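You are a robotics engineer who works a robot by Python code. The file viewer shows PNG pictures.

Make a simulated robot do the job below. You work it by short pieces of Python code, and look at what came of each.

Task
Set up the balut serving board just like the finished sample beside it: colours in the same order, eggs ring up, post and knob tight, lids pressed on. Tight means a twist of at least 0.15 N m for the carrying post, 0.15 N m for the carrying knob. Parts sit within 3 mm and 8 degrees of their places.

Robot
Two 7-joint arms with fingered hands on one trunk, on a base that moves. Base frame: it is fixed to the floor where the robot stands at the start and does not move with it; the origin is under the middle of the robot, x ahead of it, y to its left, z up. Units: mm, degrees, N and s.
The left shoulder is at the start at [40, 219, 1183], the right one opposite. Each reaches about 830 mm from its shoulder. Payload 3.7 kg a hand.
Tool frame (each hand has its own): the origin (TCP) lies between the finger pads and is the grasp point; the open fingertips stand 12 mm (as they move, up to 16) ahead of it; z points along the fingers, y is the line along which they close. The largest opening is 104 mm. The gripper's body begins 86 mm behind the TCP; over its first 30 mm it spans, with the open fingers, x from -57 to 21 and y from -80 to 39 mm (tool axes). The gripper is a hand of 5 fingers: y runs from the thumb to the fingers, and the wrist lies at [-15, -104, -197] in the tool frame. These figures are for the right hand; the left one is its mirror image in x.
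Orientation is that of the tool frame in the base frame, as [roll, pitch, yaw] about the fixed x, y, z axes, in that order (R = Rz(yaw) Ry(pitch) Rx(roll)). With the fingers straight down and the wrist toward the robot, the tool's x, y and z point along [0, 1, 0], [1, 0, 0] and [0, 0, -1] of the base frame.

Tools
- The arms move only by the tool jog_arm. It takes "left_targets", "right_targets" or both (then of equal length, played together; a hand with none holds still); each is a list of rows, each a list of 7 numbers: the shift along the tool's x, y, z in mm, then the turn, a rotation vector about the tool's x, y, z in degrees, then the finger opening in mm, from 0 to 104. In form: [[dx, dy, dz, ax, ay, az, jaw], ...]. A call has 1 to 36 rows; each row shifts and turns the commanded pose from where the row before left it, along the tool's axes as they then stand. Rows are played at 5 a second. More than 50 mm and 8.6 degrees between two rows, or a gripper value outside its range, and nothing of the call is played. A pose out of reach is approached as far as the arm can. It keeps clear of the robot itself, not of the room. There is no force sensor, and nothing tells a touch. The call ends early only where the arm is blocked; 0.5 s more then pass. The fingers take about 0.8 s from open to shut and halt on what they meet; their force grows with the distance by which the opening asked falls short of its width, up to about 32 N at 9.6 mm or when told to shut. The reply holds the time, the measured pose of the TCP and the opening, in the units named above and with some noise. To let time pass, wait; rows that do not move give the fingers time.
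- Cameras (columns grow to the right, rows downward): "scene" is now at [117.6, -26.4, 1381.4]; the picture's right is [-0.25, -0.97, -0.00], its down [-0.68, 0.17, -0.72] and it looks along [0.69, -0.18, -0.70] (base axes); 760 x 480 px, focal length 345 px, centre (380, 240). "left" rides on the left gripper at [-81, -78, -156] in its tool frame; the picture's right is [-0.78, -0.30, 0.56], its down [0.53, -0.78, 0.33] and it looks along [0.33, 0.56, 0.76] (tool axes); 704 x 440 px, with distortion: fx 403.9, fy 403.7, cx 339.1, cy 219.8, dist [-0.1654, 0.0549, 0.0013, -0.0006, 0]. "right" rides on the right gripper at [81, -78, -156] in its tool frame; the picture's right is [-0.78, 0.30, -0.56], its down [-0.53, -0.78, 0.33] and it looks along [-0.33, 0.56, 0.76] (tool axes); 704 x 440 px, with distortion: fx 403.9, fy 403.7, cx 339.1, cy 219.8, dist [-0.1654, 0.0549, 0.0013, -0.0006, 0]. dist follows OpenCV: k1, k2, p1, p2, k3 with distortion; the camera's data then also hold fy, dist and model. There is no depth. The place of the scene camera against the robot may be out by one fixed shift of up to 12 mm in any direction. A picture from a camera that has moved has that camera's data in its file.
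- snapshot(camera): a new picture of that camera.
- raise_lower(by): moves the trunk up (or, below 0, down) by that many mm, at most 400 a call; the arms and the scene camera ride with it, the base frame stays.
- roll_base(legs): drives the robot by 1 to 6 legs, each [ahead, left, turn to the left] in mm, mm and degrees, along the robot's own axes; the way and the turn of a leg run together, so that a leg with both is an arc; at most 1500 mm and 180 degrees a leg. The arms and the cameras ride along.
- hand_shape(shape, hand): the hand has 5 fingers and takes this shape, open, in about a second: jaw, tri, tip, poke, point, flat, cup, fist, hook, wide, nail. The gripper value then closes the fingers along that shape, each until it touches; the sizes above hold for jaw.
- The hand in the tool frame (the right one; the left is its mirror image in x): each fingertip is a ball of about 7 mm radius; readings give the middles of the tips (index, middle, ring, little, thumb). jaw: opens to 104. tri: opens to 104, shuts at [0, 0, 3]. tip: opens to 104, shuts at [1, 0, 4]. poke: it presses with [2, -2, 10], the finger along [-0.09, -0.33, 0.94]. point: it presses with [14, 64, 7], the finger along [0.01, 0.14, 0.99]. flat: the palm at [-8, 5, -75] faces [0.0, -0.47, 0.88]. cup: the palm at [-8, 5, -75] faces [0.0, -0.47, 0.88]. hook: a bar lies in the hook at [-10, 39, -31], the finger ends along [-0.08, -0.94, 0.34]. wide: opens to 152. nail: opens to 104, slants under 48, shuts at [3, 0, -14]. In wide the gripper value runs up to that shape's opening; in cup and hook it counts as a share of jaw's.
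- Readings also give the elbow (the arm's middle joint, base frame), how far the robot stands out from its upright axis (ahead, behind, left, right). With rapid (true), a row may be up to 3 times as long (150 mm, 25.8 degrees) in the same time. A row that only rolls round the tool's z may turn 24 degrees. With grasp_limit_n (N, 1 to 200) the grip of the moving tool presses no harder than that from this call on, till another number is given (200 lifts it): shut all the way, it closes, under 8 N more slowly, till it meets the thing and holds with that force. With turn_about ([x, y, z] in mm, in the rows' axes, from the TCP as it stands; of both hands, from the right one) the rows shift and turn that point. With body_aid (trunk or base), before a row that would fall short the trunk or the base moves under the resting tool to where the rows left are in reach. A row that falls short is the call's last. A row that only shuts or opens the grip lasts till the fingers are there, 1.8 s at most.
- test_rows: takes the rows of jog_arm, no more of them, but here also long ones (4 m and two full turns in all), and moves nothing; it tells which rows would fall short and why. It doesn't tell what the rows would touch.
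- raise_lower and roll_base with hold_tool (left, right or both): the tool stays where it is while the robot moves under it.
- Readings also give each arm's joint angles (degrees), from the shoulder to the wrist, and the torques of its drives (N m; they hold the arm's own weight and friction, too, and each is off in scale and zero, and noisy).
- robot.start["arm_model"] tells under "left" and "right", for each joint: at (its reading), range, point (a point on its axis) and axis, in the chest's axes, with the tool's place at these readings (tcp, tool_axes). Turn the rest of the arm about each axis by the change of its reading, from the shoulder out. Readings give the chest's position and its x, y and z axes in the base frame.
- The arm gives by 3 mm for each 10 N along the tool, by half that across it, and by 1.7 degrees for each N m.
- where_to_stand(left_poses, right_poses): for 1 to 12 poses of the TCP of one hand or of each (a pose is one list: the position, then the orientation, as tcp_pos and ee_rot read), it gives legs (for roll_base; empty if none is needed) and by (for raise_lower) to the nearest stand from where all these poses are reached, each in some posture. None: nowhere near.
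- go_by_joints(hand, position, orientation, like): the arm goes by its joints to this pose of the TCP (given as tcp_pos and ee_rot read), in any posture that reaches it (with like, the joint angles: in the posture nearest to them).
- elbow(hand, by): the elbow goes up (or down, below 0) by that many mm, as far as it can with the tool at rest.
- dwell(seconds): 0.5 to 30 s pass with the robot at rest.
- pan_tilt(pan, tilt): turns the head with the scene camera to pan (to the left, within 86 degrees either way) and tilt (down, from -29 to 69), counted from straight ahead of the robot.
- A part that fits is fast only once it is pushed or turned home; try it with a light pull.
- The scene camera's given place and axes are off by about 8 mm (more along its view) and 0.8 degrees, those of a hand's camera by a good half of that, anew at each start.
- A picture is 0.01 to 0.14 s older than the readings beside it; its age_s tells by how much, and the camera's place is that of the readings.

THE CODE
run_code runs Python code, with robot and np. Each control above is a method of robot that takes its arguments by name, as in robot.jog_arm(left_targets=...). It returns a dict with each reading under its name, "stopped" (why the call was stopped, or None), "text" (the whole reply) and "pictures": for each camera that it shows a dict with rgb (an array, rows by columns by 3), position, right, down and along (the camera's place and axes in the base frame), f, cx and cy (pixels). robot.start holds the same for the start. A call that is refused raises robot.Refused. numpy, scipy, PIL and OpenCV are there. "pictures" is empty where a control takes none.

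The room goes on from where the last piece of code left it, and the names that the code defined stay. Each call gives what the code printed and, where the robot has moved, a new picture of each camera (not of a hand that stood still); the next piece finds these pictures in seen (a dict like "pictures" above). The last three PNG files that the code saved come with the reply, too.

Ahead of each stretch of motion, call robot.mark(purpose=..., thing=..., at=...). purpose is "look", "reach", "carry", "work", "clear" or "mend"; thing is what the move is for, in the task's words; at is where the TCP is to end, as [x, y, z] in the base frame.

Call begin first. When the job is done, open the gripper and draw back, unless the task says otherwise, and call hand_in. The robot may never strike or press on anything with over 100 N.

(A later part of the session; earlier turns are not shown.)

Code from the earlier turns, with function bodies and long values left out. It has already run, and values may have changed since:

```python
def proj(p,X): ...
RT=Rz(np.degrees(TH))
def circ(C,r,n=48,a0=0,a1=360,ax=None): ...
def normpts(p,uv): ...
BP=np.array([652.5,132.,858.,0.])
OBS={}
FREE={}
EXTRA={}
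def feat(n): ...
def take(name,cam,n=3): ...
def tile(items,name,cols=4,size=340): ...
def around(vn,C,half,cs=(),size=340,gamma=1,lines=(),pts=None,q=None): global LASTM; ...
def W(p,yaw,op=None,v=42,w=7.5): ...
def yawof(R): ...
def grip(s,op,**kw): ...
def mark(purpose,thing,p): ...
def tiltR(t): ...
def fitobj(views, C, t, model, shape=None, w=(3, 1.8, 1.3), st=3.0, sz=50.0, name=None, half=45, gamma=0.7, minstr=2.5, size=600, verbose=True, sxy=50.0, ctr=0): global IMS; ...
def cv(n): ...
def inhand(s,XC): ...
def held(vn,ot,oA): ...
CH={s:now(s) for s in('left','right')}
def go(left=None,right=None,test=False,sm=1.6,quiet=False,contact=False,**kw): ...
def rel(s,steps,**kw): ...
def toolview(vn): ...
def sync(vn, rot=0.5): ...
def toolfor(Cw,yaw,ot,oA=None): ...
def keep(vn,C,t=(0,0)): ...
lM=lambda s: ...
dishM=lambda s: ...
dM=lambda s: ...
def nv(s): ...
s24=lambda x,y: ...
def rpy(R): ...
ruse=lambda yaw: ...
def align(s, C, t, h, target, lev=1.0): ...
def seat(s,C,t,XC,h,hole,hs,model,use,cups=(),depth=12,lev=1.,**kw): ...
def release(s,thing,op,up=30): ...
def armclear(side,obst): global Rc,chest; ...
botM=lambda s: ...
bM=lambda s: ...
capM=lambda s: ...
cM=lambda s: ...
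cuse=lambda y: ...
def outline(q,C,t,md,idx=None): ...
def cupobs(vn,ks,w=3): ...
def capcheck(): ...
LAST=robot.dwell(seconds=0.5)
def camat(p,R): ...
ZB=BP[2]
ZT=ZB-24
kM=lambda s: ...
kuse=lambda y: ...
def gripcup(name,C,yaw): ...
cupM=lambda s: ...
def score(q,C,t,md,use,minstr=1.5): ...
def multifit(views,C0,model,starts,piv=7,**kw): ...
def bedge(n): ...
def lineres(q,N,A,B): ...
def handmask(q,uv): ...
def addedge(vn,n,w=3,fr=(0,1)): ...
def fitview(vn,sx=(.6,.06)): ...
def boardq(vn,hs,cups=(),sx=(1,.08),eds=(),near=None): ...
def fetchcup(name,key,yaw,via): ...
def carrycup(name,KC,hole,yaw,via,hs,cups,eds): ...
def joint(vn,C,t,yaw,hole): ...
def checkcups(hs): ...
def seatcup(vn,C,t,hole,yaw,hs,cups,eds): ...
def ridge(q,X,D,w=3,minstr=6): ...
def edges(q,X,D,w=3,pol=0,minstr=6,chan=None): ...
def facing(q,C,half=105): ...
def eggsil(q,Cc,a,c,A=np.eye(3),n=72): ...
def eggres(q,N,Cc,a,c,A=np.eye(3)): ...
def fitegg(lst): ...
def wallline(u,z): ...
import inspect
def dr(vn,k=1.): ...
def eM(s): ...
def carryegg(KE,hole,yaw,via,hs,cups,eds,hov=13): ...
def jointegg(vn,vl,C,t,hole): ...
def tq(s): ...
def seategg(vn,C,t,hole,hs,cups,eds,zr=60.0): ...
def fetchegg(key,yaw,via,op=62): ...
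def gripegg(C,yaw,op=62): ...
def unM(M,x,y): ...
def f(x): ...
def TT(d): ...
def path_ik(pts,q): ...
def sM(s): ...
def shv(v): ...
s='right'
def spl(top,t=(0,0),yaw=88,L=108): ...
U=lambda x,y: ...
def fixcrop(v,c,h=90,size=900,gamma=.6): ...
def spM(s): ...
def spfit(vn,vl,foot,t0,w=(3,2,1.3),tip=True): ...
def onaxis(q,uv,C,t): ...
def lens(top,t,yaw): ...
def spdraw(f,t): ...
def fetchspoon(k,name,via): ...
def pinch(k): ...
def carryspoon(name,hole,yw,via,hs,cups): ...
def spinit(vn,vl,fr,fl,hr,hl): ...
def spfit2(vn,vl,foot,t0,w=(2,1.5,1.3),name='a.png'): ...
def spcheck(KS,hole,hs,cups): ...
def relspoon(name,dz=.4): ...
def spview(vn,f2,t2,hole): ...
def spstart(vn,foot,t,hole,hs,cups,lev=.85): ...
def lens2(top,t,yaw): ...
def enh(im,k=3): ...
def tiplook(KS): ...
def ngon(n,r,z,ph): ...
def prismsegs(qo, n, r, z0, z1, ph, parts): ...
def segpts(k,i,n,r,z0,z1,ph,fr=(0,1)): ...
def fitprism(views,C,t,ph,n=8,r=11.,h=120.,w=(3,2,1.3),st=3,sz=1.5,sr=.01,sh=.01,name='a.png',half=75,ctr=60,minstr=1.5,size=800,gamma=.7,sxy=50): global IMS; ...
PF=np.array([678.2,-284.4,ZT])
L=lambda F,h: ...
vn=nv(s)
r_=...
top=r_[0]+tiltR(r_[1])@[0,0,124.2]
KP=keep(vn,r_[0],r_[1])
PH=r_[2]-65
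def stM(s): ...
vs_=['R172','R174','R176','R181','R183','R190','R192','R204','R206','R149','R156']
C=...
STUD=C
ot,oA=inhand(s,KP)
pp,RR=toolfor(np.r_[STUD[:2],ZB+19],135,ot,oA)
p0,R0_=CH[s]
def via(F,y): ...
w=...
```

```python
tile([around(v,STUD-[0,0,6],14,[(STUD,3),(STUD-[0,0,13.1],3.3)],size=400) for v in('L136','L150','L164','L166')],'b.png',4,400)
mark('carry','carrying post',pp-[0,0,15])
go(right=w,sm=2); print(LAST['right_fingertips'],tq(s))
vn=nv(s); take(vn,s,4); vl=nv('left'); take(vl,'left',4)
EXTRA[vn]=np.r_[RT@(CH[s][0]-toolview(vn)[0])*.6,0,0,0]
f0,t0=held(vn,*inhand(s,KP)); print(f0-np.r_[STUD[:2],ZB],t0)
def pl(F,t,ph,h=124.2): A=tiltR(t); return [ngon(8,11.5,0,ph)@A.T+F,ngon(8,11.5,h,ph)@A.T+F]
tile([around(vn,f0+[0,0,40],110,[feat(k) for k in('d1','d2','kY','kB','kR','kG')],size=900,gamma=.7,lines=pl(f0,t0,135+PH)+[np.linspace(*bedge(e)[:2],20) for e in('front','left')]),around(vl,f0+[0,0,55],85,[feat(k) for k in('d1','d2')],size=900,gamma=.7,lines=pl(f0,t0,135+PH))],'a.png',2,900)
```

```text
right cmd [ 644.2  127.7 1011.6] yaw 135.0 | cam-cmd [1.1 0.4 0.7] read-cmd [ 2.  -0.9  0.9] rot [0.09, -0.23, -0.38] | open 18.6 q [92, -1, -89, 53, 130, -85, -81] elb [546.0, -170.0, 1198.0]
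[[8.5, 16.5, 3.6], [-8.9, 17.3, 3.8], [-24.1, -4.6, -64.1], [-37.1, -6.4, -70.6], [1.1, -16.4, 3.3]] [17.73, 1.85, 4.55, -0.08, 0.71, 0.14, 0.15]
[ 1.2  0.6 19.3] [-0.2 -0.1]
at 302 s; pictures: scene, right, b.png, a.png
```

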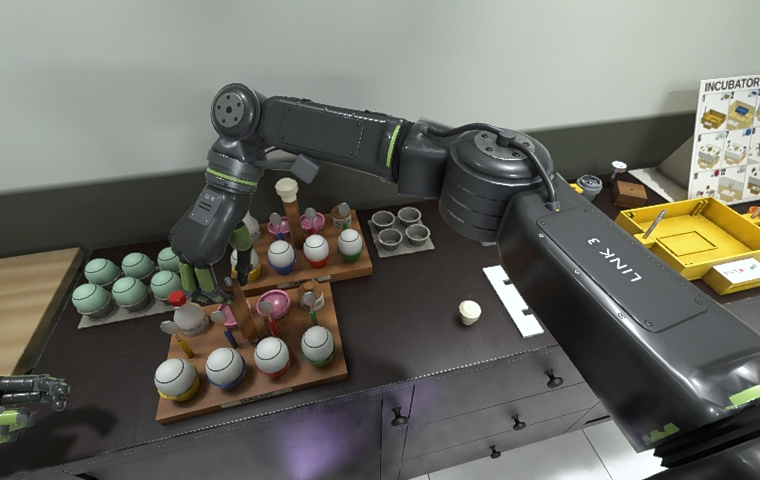

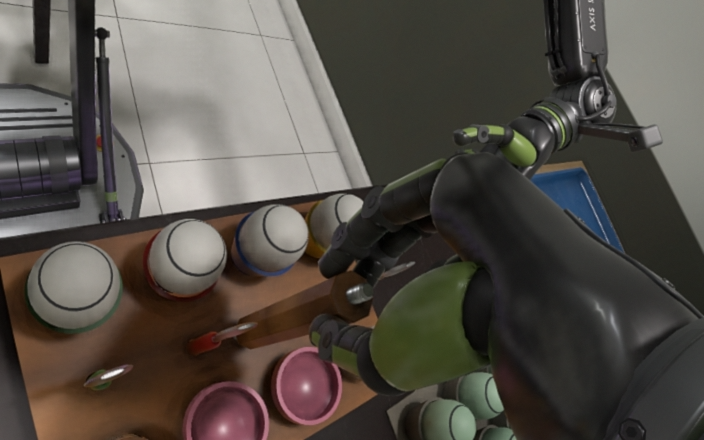

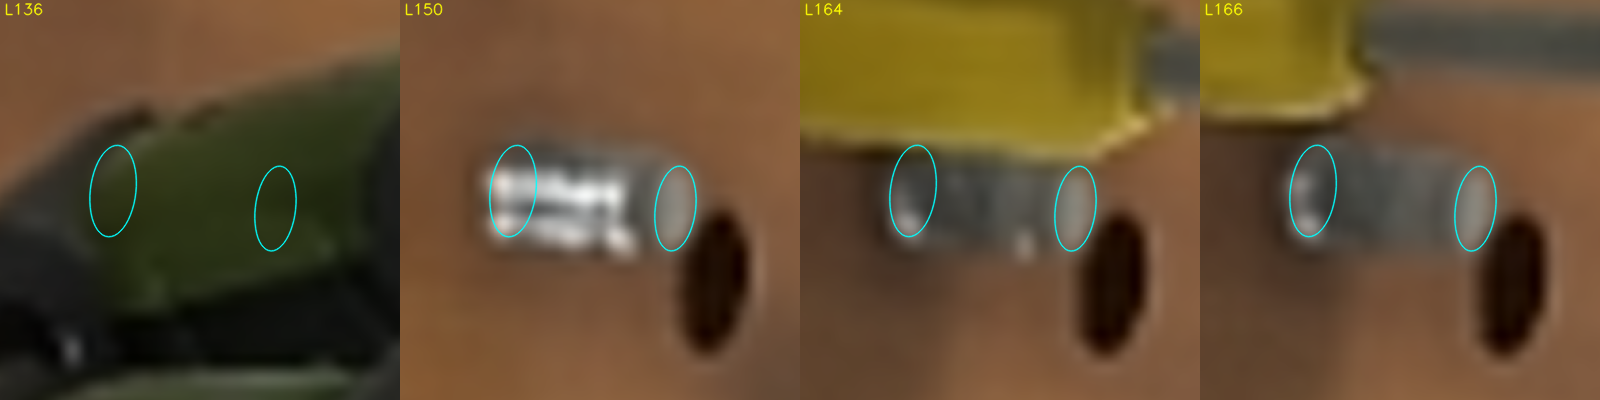

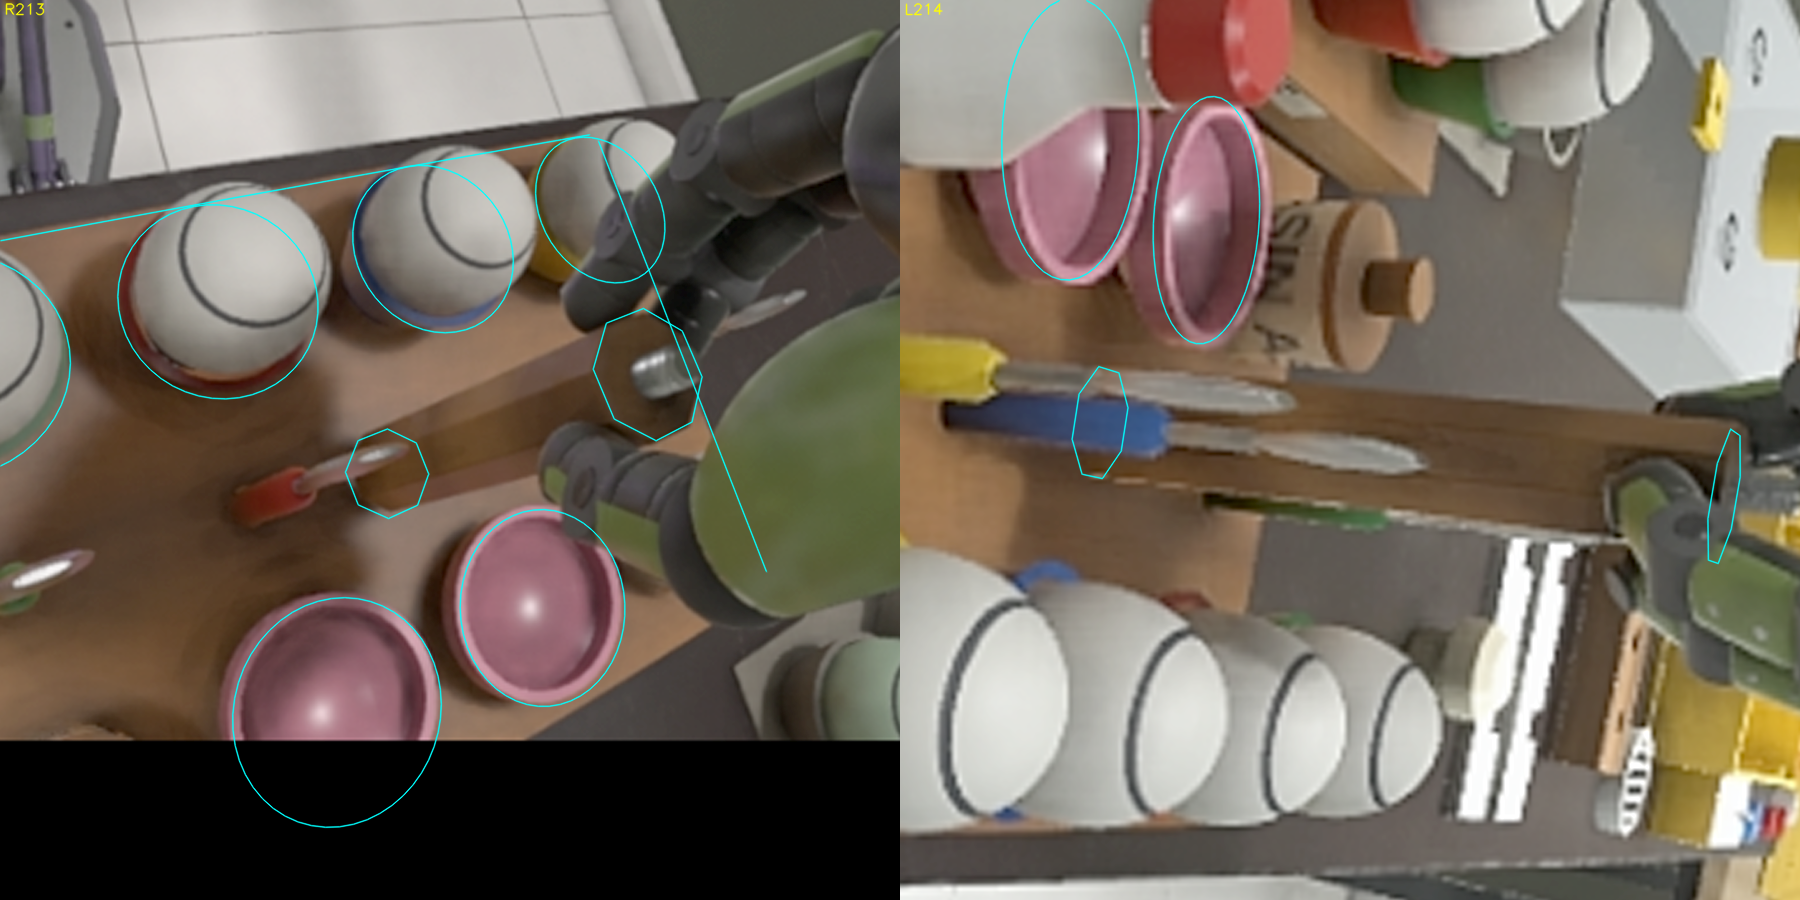

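```python
good=['R149','R151','R156','R158','R163','R165','R167','R172','R174','R176','R181','R183','R185','R190','R192','R202','R204','R206','L164','L166','L173','L182','L191']
def visarc(q,C):
    d=q['position']-C; el=np.degrees(np.arctan2(d[2],np.hypot(d[0],d[1]))); return facing(q,C,179 if el>66 else(125 if el>50 else(100 if el>30 else 80)))
def inview(q,C,m=25):
    c=proj(q,C)[0]; return m<c[0]<704-m and m<c[1]<440-m and (q['cam']!='right' or handmask(q,c[None])[0])
for k,h,first in[('eY','F1','R149'),('eB','F2','R149'),('eR','F3','R156'),('eG','F4','R163')]:
    C0=feat(h)[0]+[0,0,60.3]; V=[v for v in good[good.index(first):] if inview(cv(v),C0)]
    C,t,_=fitobj([(cv(v),[(0,)+visarc(cv(v),C0)]) for v in V],C0,[0,0],eM,st=4,sz=2,half=30,w=(3,2,1.5),size=100)
    FREE[k]=np.r_[C,17.4]; print(k,len(V),C-feat(h)[0],t)
def dishfit(k):
    C0=FREE[k][:3].copy(); print(k,FREE[k])
for k in('d1','d2'): dishfit(k)
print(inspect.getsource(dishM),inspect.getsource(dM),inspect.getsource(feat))
```

```text
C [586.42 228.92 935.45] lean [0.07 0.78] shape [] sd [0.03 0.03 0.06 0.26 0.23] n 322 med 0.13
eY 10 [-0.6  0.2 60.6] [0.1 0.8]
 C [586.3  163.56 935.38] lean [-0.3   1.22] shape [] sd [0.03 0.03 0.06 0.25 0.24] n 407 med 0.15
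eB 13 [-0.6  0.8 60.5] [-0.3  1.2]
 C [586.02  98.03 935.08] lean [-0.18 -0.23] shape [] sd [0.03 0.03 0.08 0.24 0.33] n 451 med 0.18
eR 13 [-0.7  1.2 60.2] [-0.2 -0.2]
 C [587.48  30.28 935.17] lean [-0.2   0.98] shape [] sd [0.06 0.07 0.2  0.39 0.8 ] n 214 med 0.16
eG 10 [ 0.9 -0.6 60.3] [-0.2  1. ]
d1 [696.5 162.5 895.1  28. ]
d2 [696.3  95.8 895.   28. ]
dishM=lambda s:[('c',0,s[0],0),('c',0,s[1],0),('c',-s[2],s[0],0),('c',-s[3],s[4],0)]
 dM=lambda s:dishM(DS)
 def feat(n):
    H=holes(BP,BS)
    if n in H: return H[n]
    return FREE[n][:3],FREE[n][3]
at 302 s; pictures: none, as the robot has not moved
```

```python
def reg(vn,sx=(1.2,.1),dish=('d1','d2'),eds=(),ws=(5,2.5,1.6)):
    import io,contextlib
    for w in ws:
        q=cv(vn)
        for k in('eY','eB','eR','eG'):
            C=FREE[k][:3]; OBS.pop((vn,k),None)
            if (C-q['position'])@q['along']>30:
                X,D=circ(C,17.4,36,*visarc(q,C)); uv,idx=ridge(q,X,D,w,10)
                if len(uv) and q['cam']=='right': uv=uv[handmask(q,uv)]
                if len(uv)>=8: OBS[(vn,k)]=normpts(q,uv)
        if w<4: cupobs(vn,dish,w)
        for e in eds: addedge(vn,e,w)
        if w!=ws[-1]:
            with contextlib.redirect_stdout(io.StringIO()): fitview(vn,sx)
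    fitview(vn,sx)
reg(vn); sync(vn); boardq(vl,[],['d1','d2'],eds=['left']); reg(vl,eds=['left'])
f0,t0=held(vn,*inhand(s,KP)); S0=np.r_[STUD[:2],ZB]; print(f0-S0,t0)
r_=fitprism([(cv(vn),('top','sil','bot'),(0,.6)),(cv(vl),('sil',),(.02,.8))],f0,t0,135+PH,r=11.5,h=124.2,st=3,sz=.5,sr=.02,sh=.02,half=70,ctr=62,name='a.png',w=(3,2,1.3),minstr=1,size=950,gamma=.6)
print(r_[0]-S0); top=r_[0]+tiltR(r_[1])@[0,0,124.2]; print('top in tool',CH[s][1].T@(top-CH[s][0]))
tile([around(vn,f0+[0,0,10],110,[feat(k) for k in('d1','d2','eY','eB','eR','eG')],size=900,gamma=.7),around(vl,f0+[0,0,0],26,[(STUD,3)],size=900,gamma=.7,lines=pl(*r_[:3]))],'b.png',2,900)
```

```text
view R213 [ 0.89 -0.59  0.  ] [0.04 0.01 0.12] n 157 med 0.10
 sync [2.3  0.43 0.96] [ 0.12 -0.21 -0.26]
 view L214 [ 0.16  1.79 -1.39] [0.06 0.01 0.03] n 92 med 0.09
 view L214 [ 0.56  2.   -0.95] [0.09 0.06 0.01] n 230 med 0.10
[ 2.7  0.7 20. ] [-0.2 -0.1]
 foot [644.26 132.31 894.42] lean [ 0.53 -1.17] ph 92.0 r 11.49 h 124.2 sd [0.1  0.24 0.39 0.06 0.13 0.95 0.02 0.02] n 143 med 0.17
[ 1.6  2.7 19.5]
top in tool [-0.4  2.1 -6. ]
at 302 s; pictures: a.png, b.png
```

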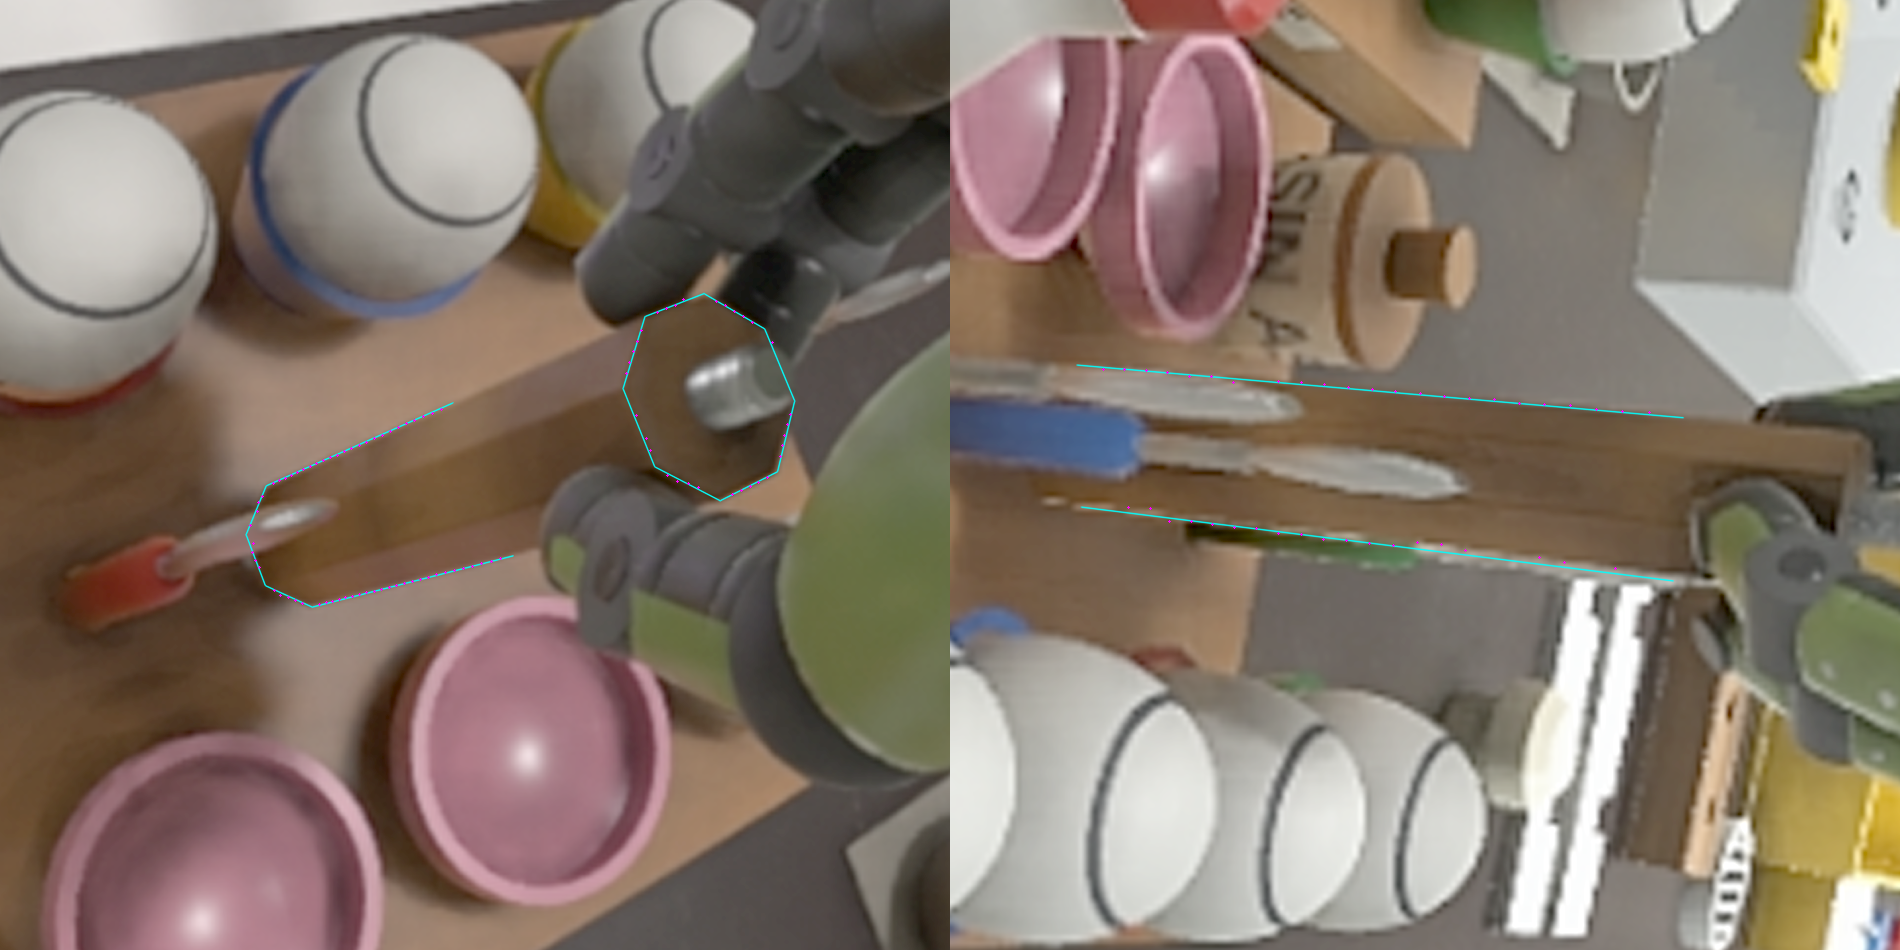

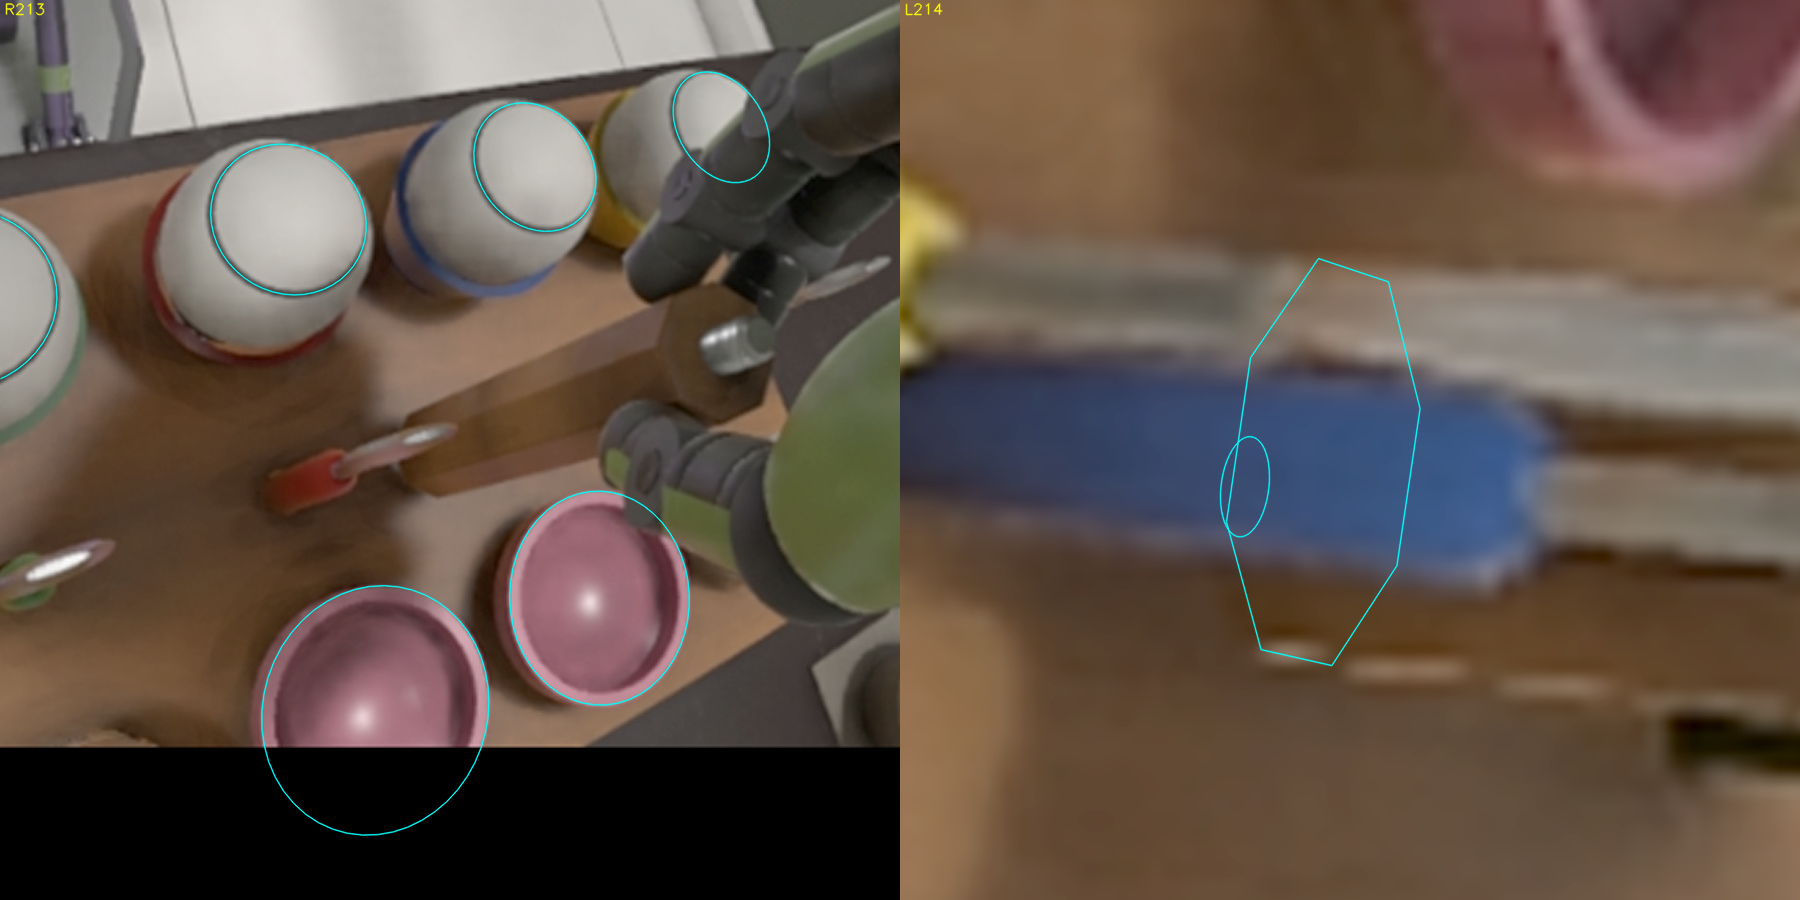

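```python
foot=S0+[1.6,2.85,19.0]; t=r_[1]; PH=r_[2]-yawof(CH[s][1]); KP=keep(vn,foot,t)
p,R=align(s,foot,t,0,S0,1.)
go(right=[W(p+[0,0,16.5],R,v=2.5,w=1),W(p+[0,0,14.8],R,v=1.5)],sm=1); print(tq(s))
def postlook(KP,ph=None,held_=True,f0=None,t0=None,sz=.5,fr=.6,lparts=('sil',)):
    s='right'; vn=nv(s); take(vn,s,3); vl=nv('left'); take(vl,'left',3)
    EXTRA[vn]=np.r_[RT@(CH[s][0]-toolview(vn)[0])*.6,0,0,0]; reg(vn); reg(vl,eds=['left'])
    if held_: f0,t0=held(vn,*inhand(s,KP)); print('exp',f0-S0,t0)
    ph=yawof(CH[s][1])+PH if ph is None else ph
    r_=fitprism([(cv(vn),('top','sil','bot'),(0,fr)),(cv(vl),lparts,(.02,.8))],f0,t0,ph,r=11.5,h=124.2,st=3,sz=sz,sr=.02,sh=.02,half=72,ctr=62,name='a.png',w=(3,2,1.3),minstr=1,size=900,gamma=.6)
    top=r_[0]+tiltR(r_[1])@[0,0,124.2]; tp,tR=toolview(vn)
    with np.printoptions(precision=2): print('foot-stud',r_[0]-S0,'top in tool',tR.T@(top-tp),'tool-cmd',tp-CH[s][0],'ph-yaw %.1f'%(r_[2]-yawof(tR)))
    return vn,vl,r_
vn,vl,r_=postlook(KP)
```

```text
right cmd [ 643.8  127.7 1008.4] yaw 134.9 | cam-cmd [-0.3 -1.6 -0.7] read-cmd [-0.1 -2.4 -0.2] rot [0.06, -0.11, -0.17] | open 18.6 q [93, -1, -91, 54, 131, -84, -81] elb [546.0, -172.0, 1199.0]
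[17.71, 1.44, 4.77, -0.33, 0.78, 0.12, 0.19]
 view R215 [0.54 0.22 0.36] [ 0.04  0.03 -0.01] n 148 med 0.09
 view L216 [ 0.51  1.81 -0.91] [0.1  0.07 0.01] n 233 med 0.11
exp [ 0.7 -0.7 14.7] [ 0. -0.]
 foot [643.44 128.76 889.49] lean [-0.01  0.17] ph 91.8 r 11.50 h 124.2 sd [0.11 0.24 0.39 0.07 0.13 1.02 0.02 0.02] n 143 med 0.17
foot-stud [ 0.76 -0.87 14.6 ] top in tool [-0.71  2.39 -5.35] tool-cmd [ 0.75 -0.78 -0.11] ph-yaw -42.9
at 303 s; pictures: scene, right, a.png
```

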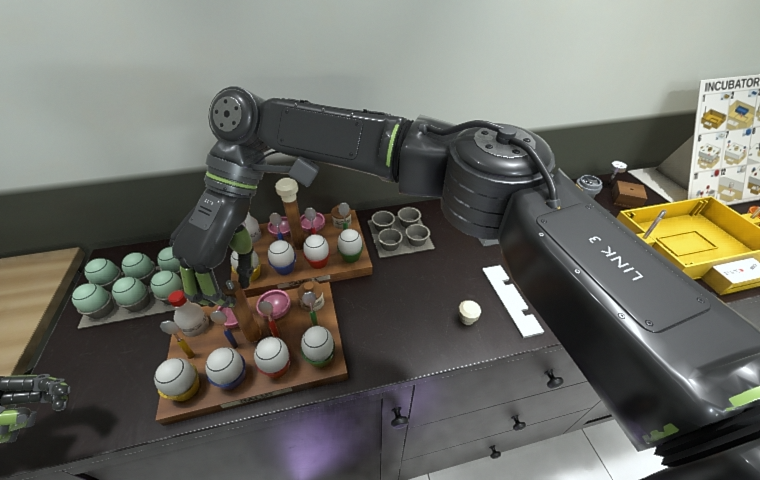

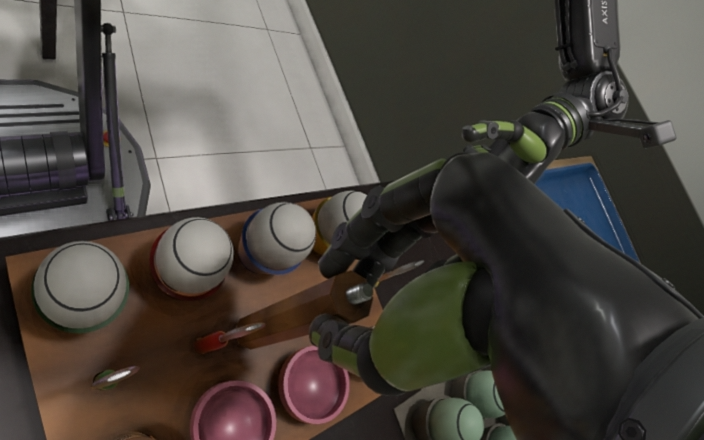

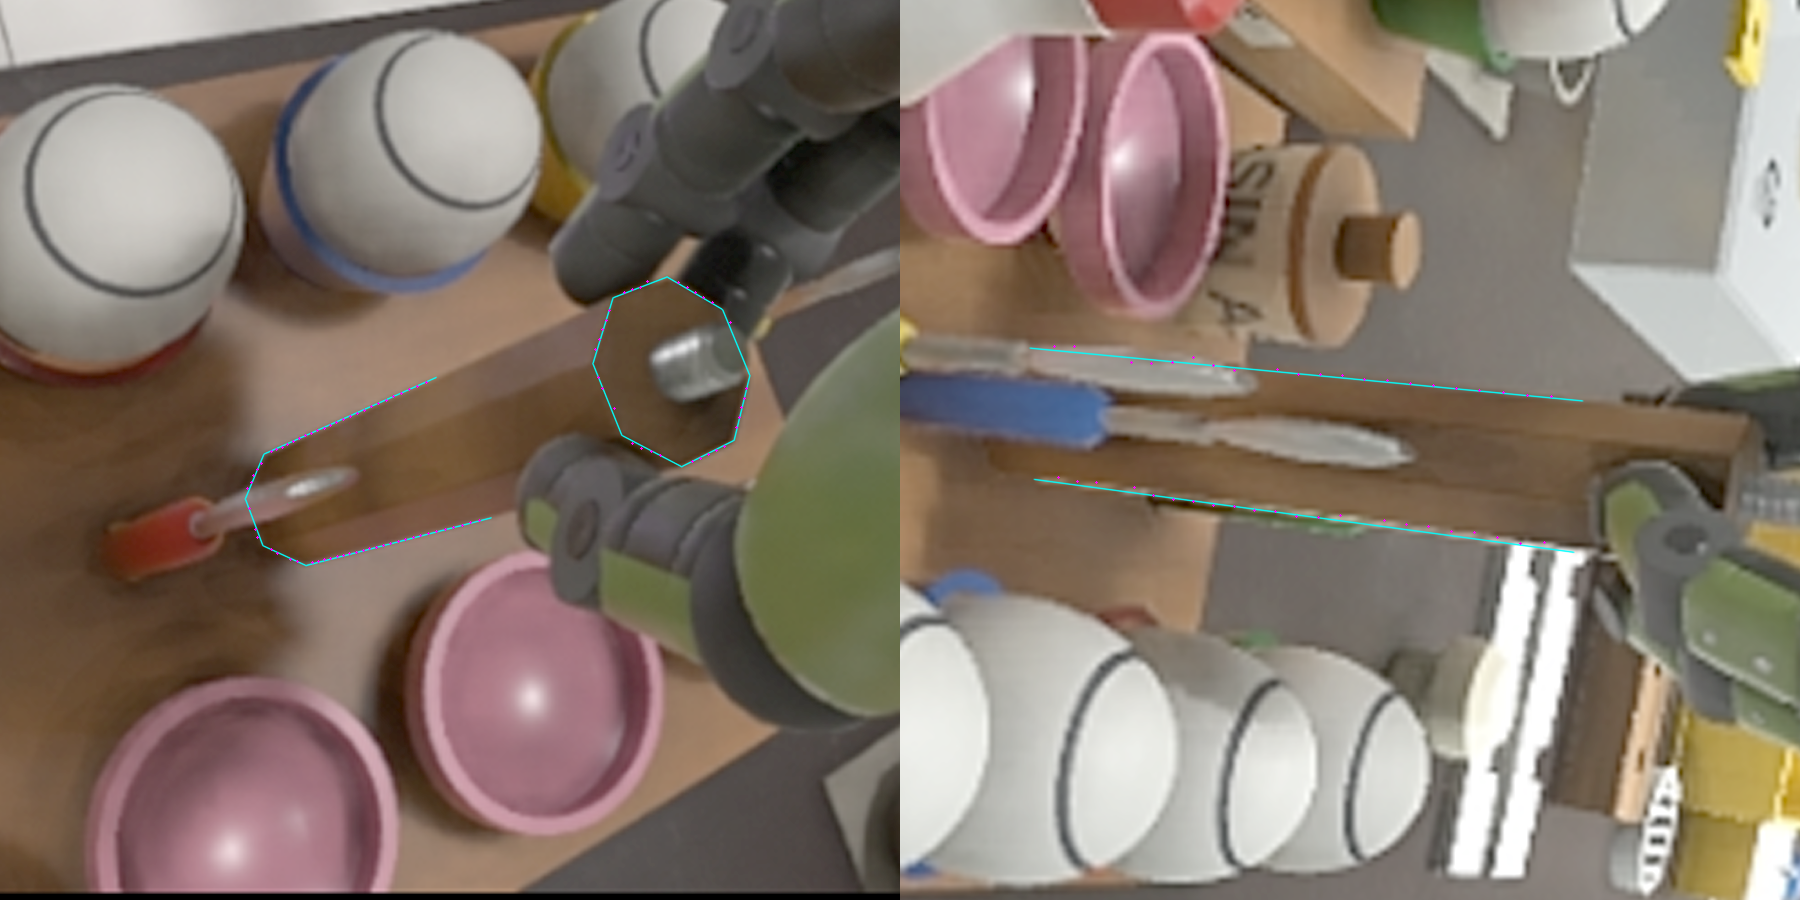

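```python
KP=keep(vn,r_[0],r_[1])
rel(s,[([-.7,.8,-.3],None,None,1),([0,0,-4.2],None,None,1.5)],sm=1,contact=True); print(tq(s))
vn,vl,r_=postlook(KP,sz=1.5)
```

```text
right cmd [ 643.1  128.5 1003.9] yaw 134.9 | cam-cmd [-0.6 -2.1 -0. ] read-cmd [ 0.2 -2.1 -0.5] rot [0.06, -0.04, -0.16] | open 19.8 q [93, -1, -92, 54, 131, -84, -81] elb [545.0, -172.0, 1197.0]
[18.26, 1.92, 4.8, 0.1, 0.74, 0.15, 0.19]
 view R217 [0.24 0.97 0.26] [0.05 0.01 0.05] n 135 med 0.09
 view L218 [ 0.55  1.89 -0.95] [0.09 0.05 0.02] n 234 med 0.11
exp [-0.7  0.2 10.7] [0.  0.1]
 foot [643.08 129.36 885.51] lean [-0.4   0.61] ph 93.4 r 11.50 h 124.2 sd [0.1  0.29 0.58 0.07 0.15 0.98 0.02 0.02] n 145 med 0.14
foot-stud [ 0.39 -0.27 10.63] top in tool [-1.14  2.64 -5.31] tool-cmd [ 0.11 -0.51  0.44] ph-yaw -41.4
at 304 s; pictures: scene, right, a.png
```

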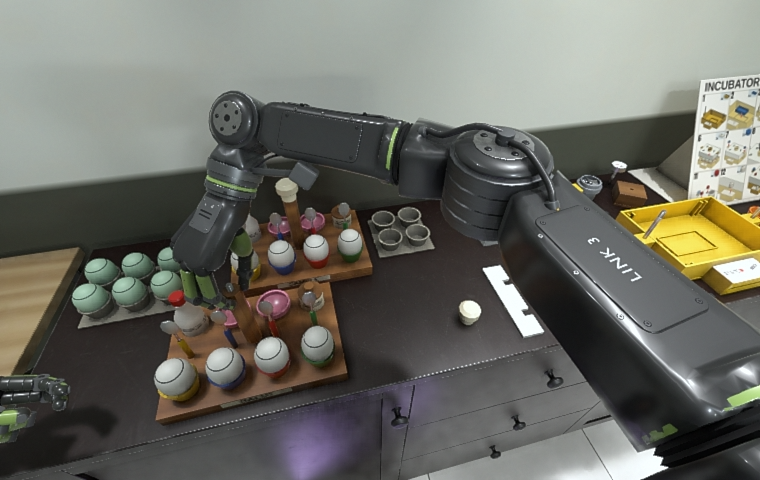

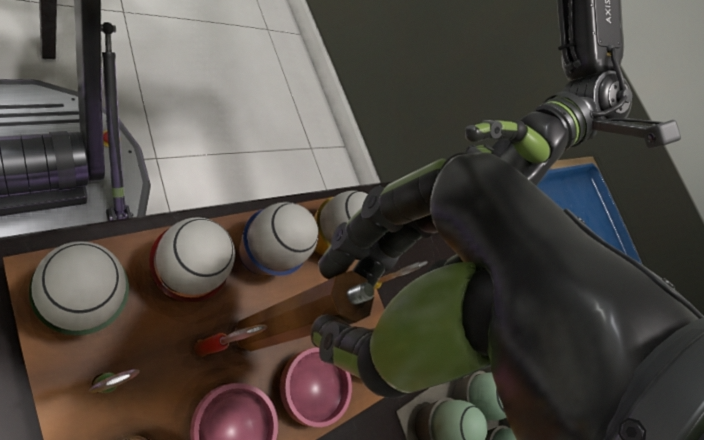

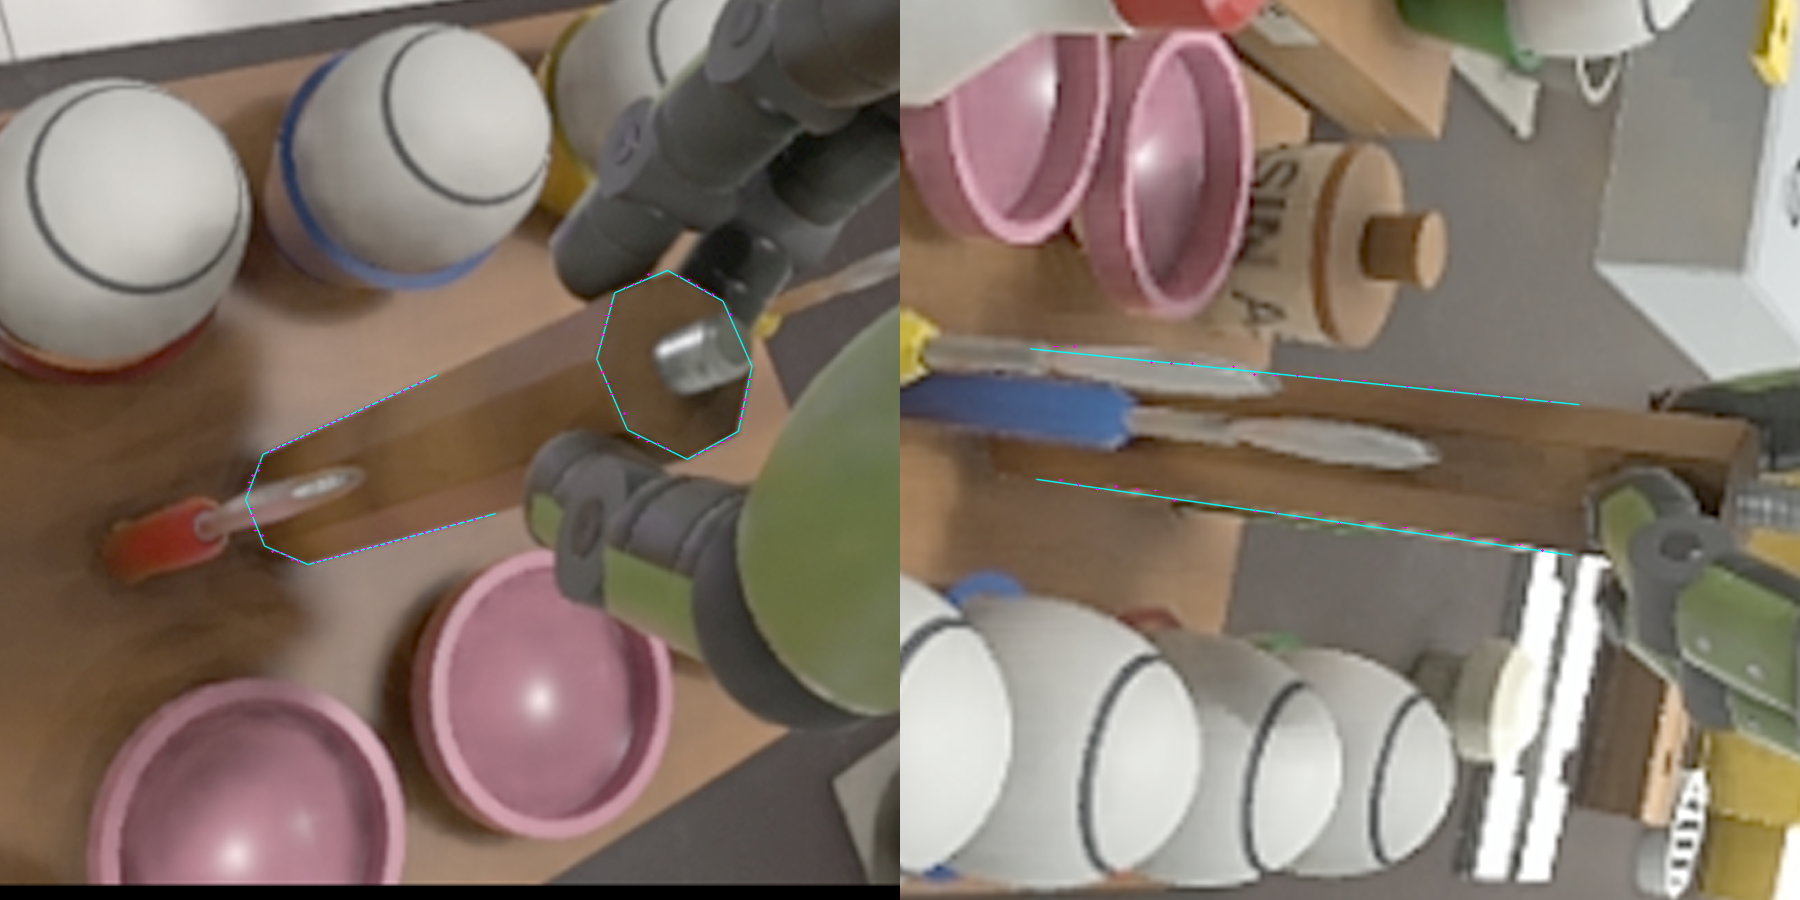

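```python
KP=keep(vn,r_[0],r_[1])
rel(s,[([.3,-.3,-4.5],None,None,1.5)],sm=1,contact=True); print(tq(s))
vn,vl,r_=postlook(KP,sz=2)
```

```text
right cmd [643.4 128.2 999.4] yaw 134.9 | cam-cmd [-1.7 -2.  -0.5] read-cmd [ 0.2 -2.5 -0.5] rot [-0.02, -0.01, -0.18] | open 19.7 q [92, -1, -92, 54, 130, -84, -81] elb [544.0, -173.0, 1194.0]
[17.69, 0.4, 4.85, -0.31, 0.75, 0.22, 0.09]
 view R219 [1.2  0.72 0.51] [ 0.05 -0.04  0.05] n 131 med 0.09
 view L220 [ 0.64  1.7  -0.69] [ 0.12  0.05 -0.  ] n 236 med 0.10
exp [ 0.7 -0.8  5.9] [-0.4  0.7]
 foot [642.83 129.23 880.99] lean [-0.09  0.32] ph 93.3 r 11.50 h 124.2 sd [0.1  0.31 0.6  0.07 0.18 0.96 0.02 0.02] n 140 med 0.14
foot-stud [ 0.15 -0.4   6.1 ] top in tool [-1.02  2.25 -5.49] tool-cmd [ 0.04 -0.62  0.25] ph-yaw -41.5
at 306 s; pictures: scene, right, a.png
```

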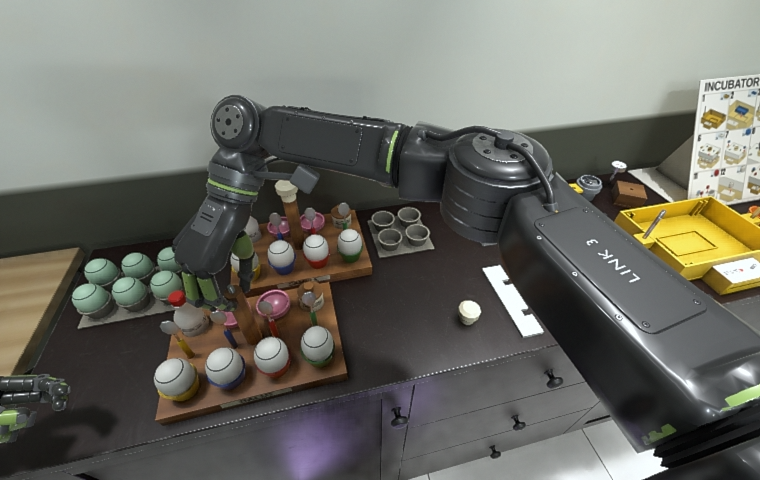

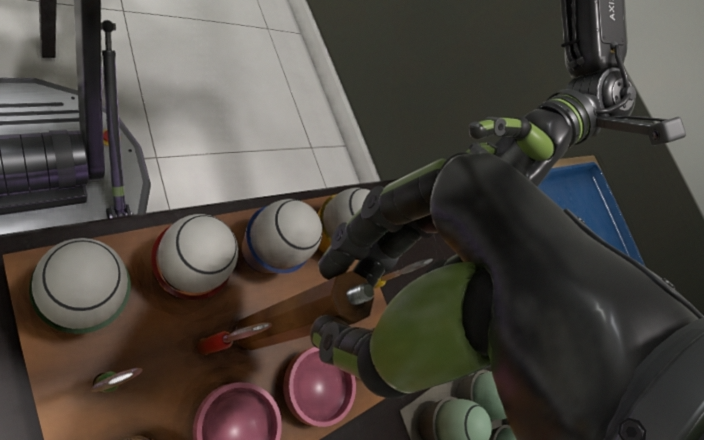

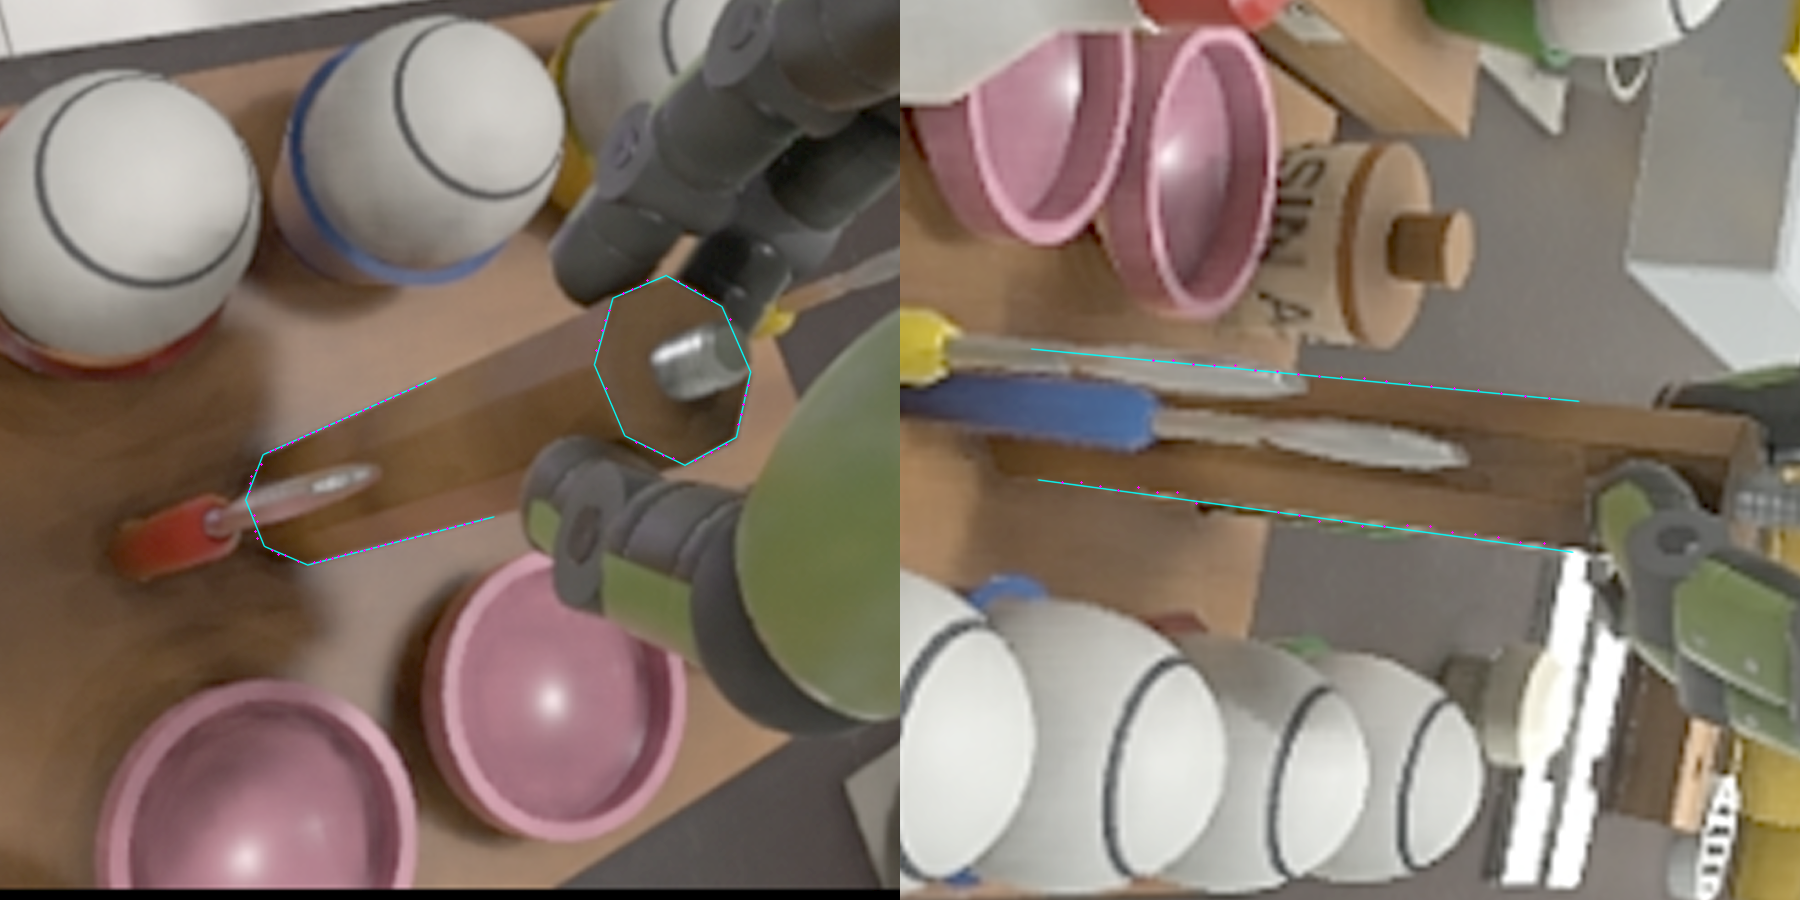

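```python
KP=keep(vn,r_[0],r_[1])
rel(s,[([0,0,-4.2],None,None,1.5)],sm=1,contact=True); print(tq(s))
vn,vl,r_=postlook(KP,sz=2)
tile([around(v,S0+[0,0,4],20,[(S0,12.)],size=600,gamma=.6) for v in('L218','L220',vl)],'b.png',3,600)
```

```text
right cmd [643.4 128.2 995.2] yaw 134.9 | cam-cmd [-0.  -0.9  3.6] read-cmd [-1.9 -1.3  4.4] rot [0.14, -0.08, -0.23] | open 20.1 q [92, -1, -91, 54, 130, -84, -81] elb [546.0, -174.0, 1191.0]
[14.77, -0.11, 3.08, 0.18, 0.23, 0.48, 0.04]
 view R221 [-0.32 -0.18  0.1 ] [0.02 0.01 0.1 ] n 134 med 0.10
 view L222 [ 0.51  1.86 -0.82] [0.11 0.05 0.01] n 237 med 0.10
exp [ 0.2 -0.1  5.5] [-0.1  0.2]
 foot [642.83 129.11 880.72] lean [-0.08  0.45] ph 93.4 r 11.50 h 124.2 sd [0.1  0.28 0.6  0.07 0.16 0.95 0.02 0.02] n 144 med 0.15
foot-stud [ 0.14 -0.52  5.84] top in tool [-1.17  2.34 -5.78] tool-cmd [ 0.02 -0.59  3.89] ph-yaw -41.3
at 307 s; pictures: scene, a.png, b.png
```

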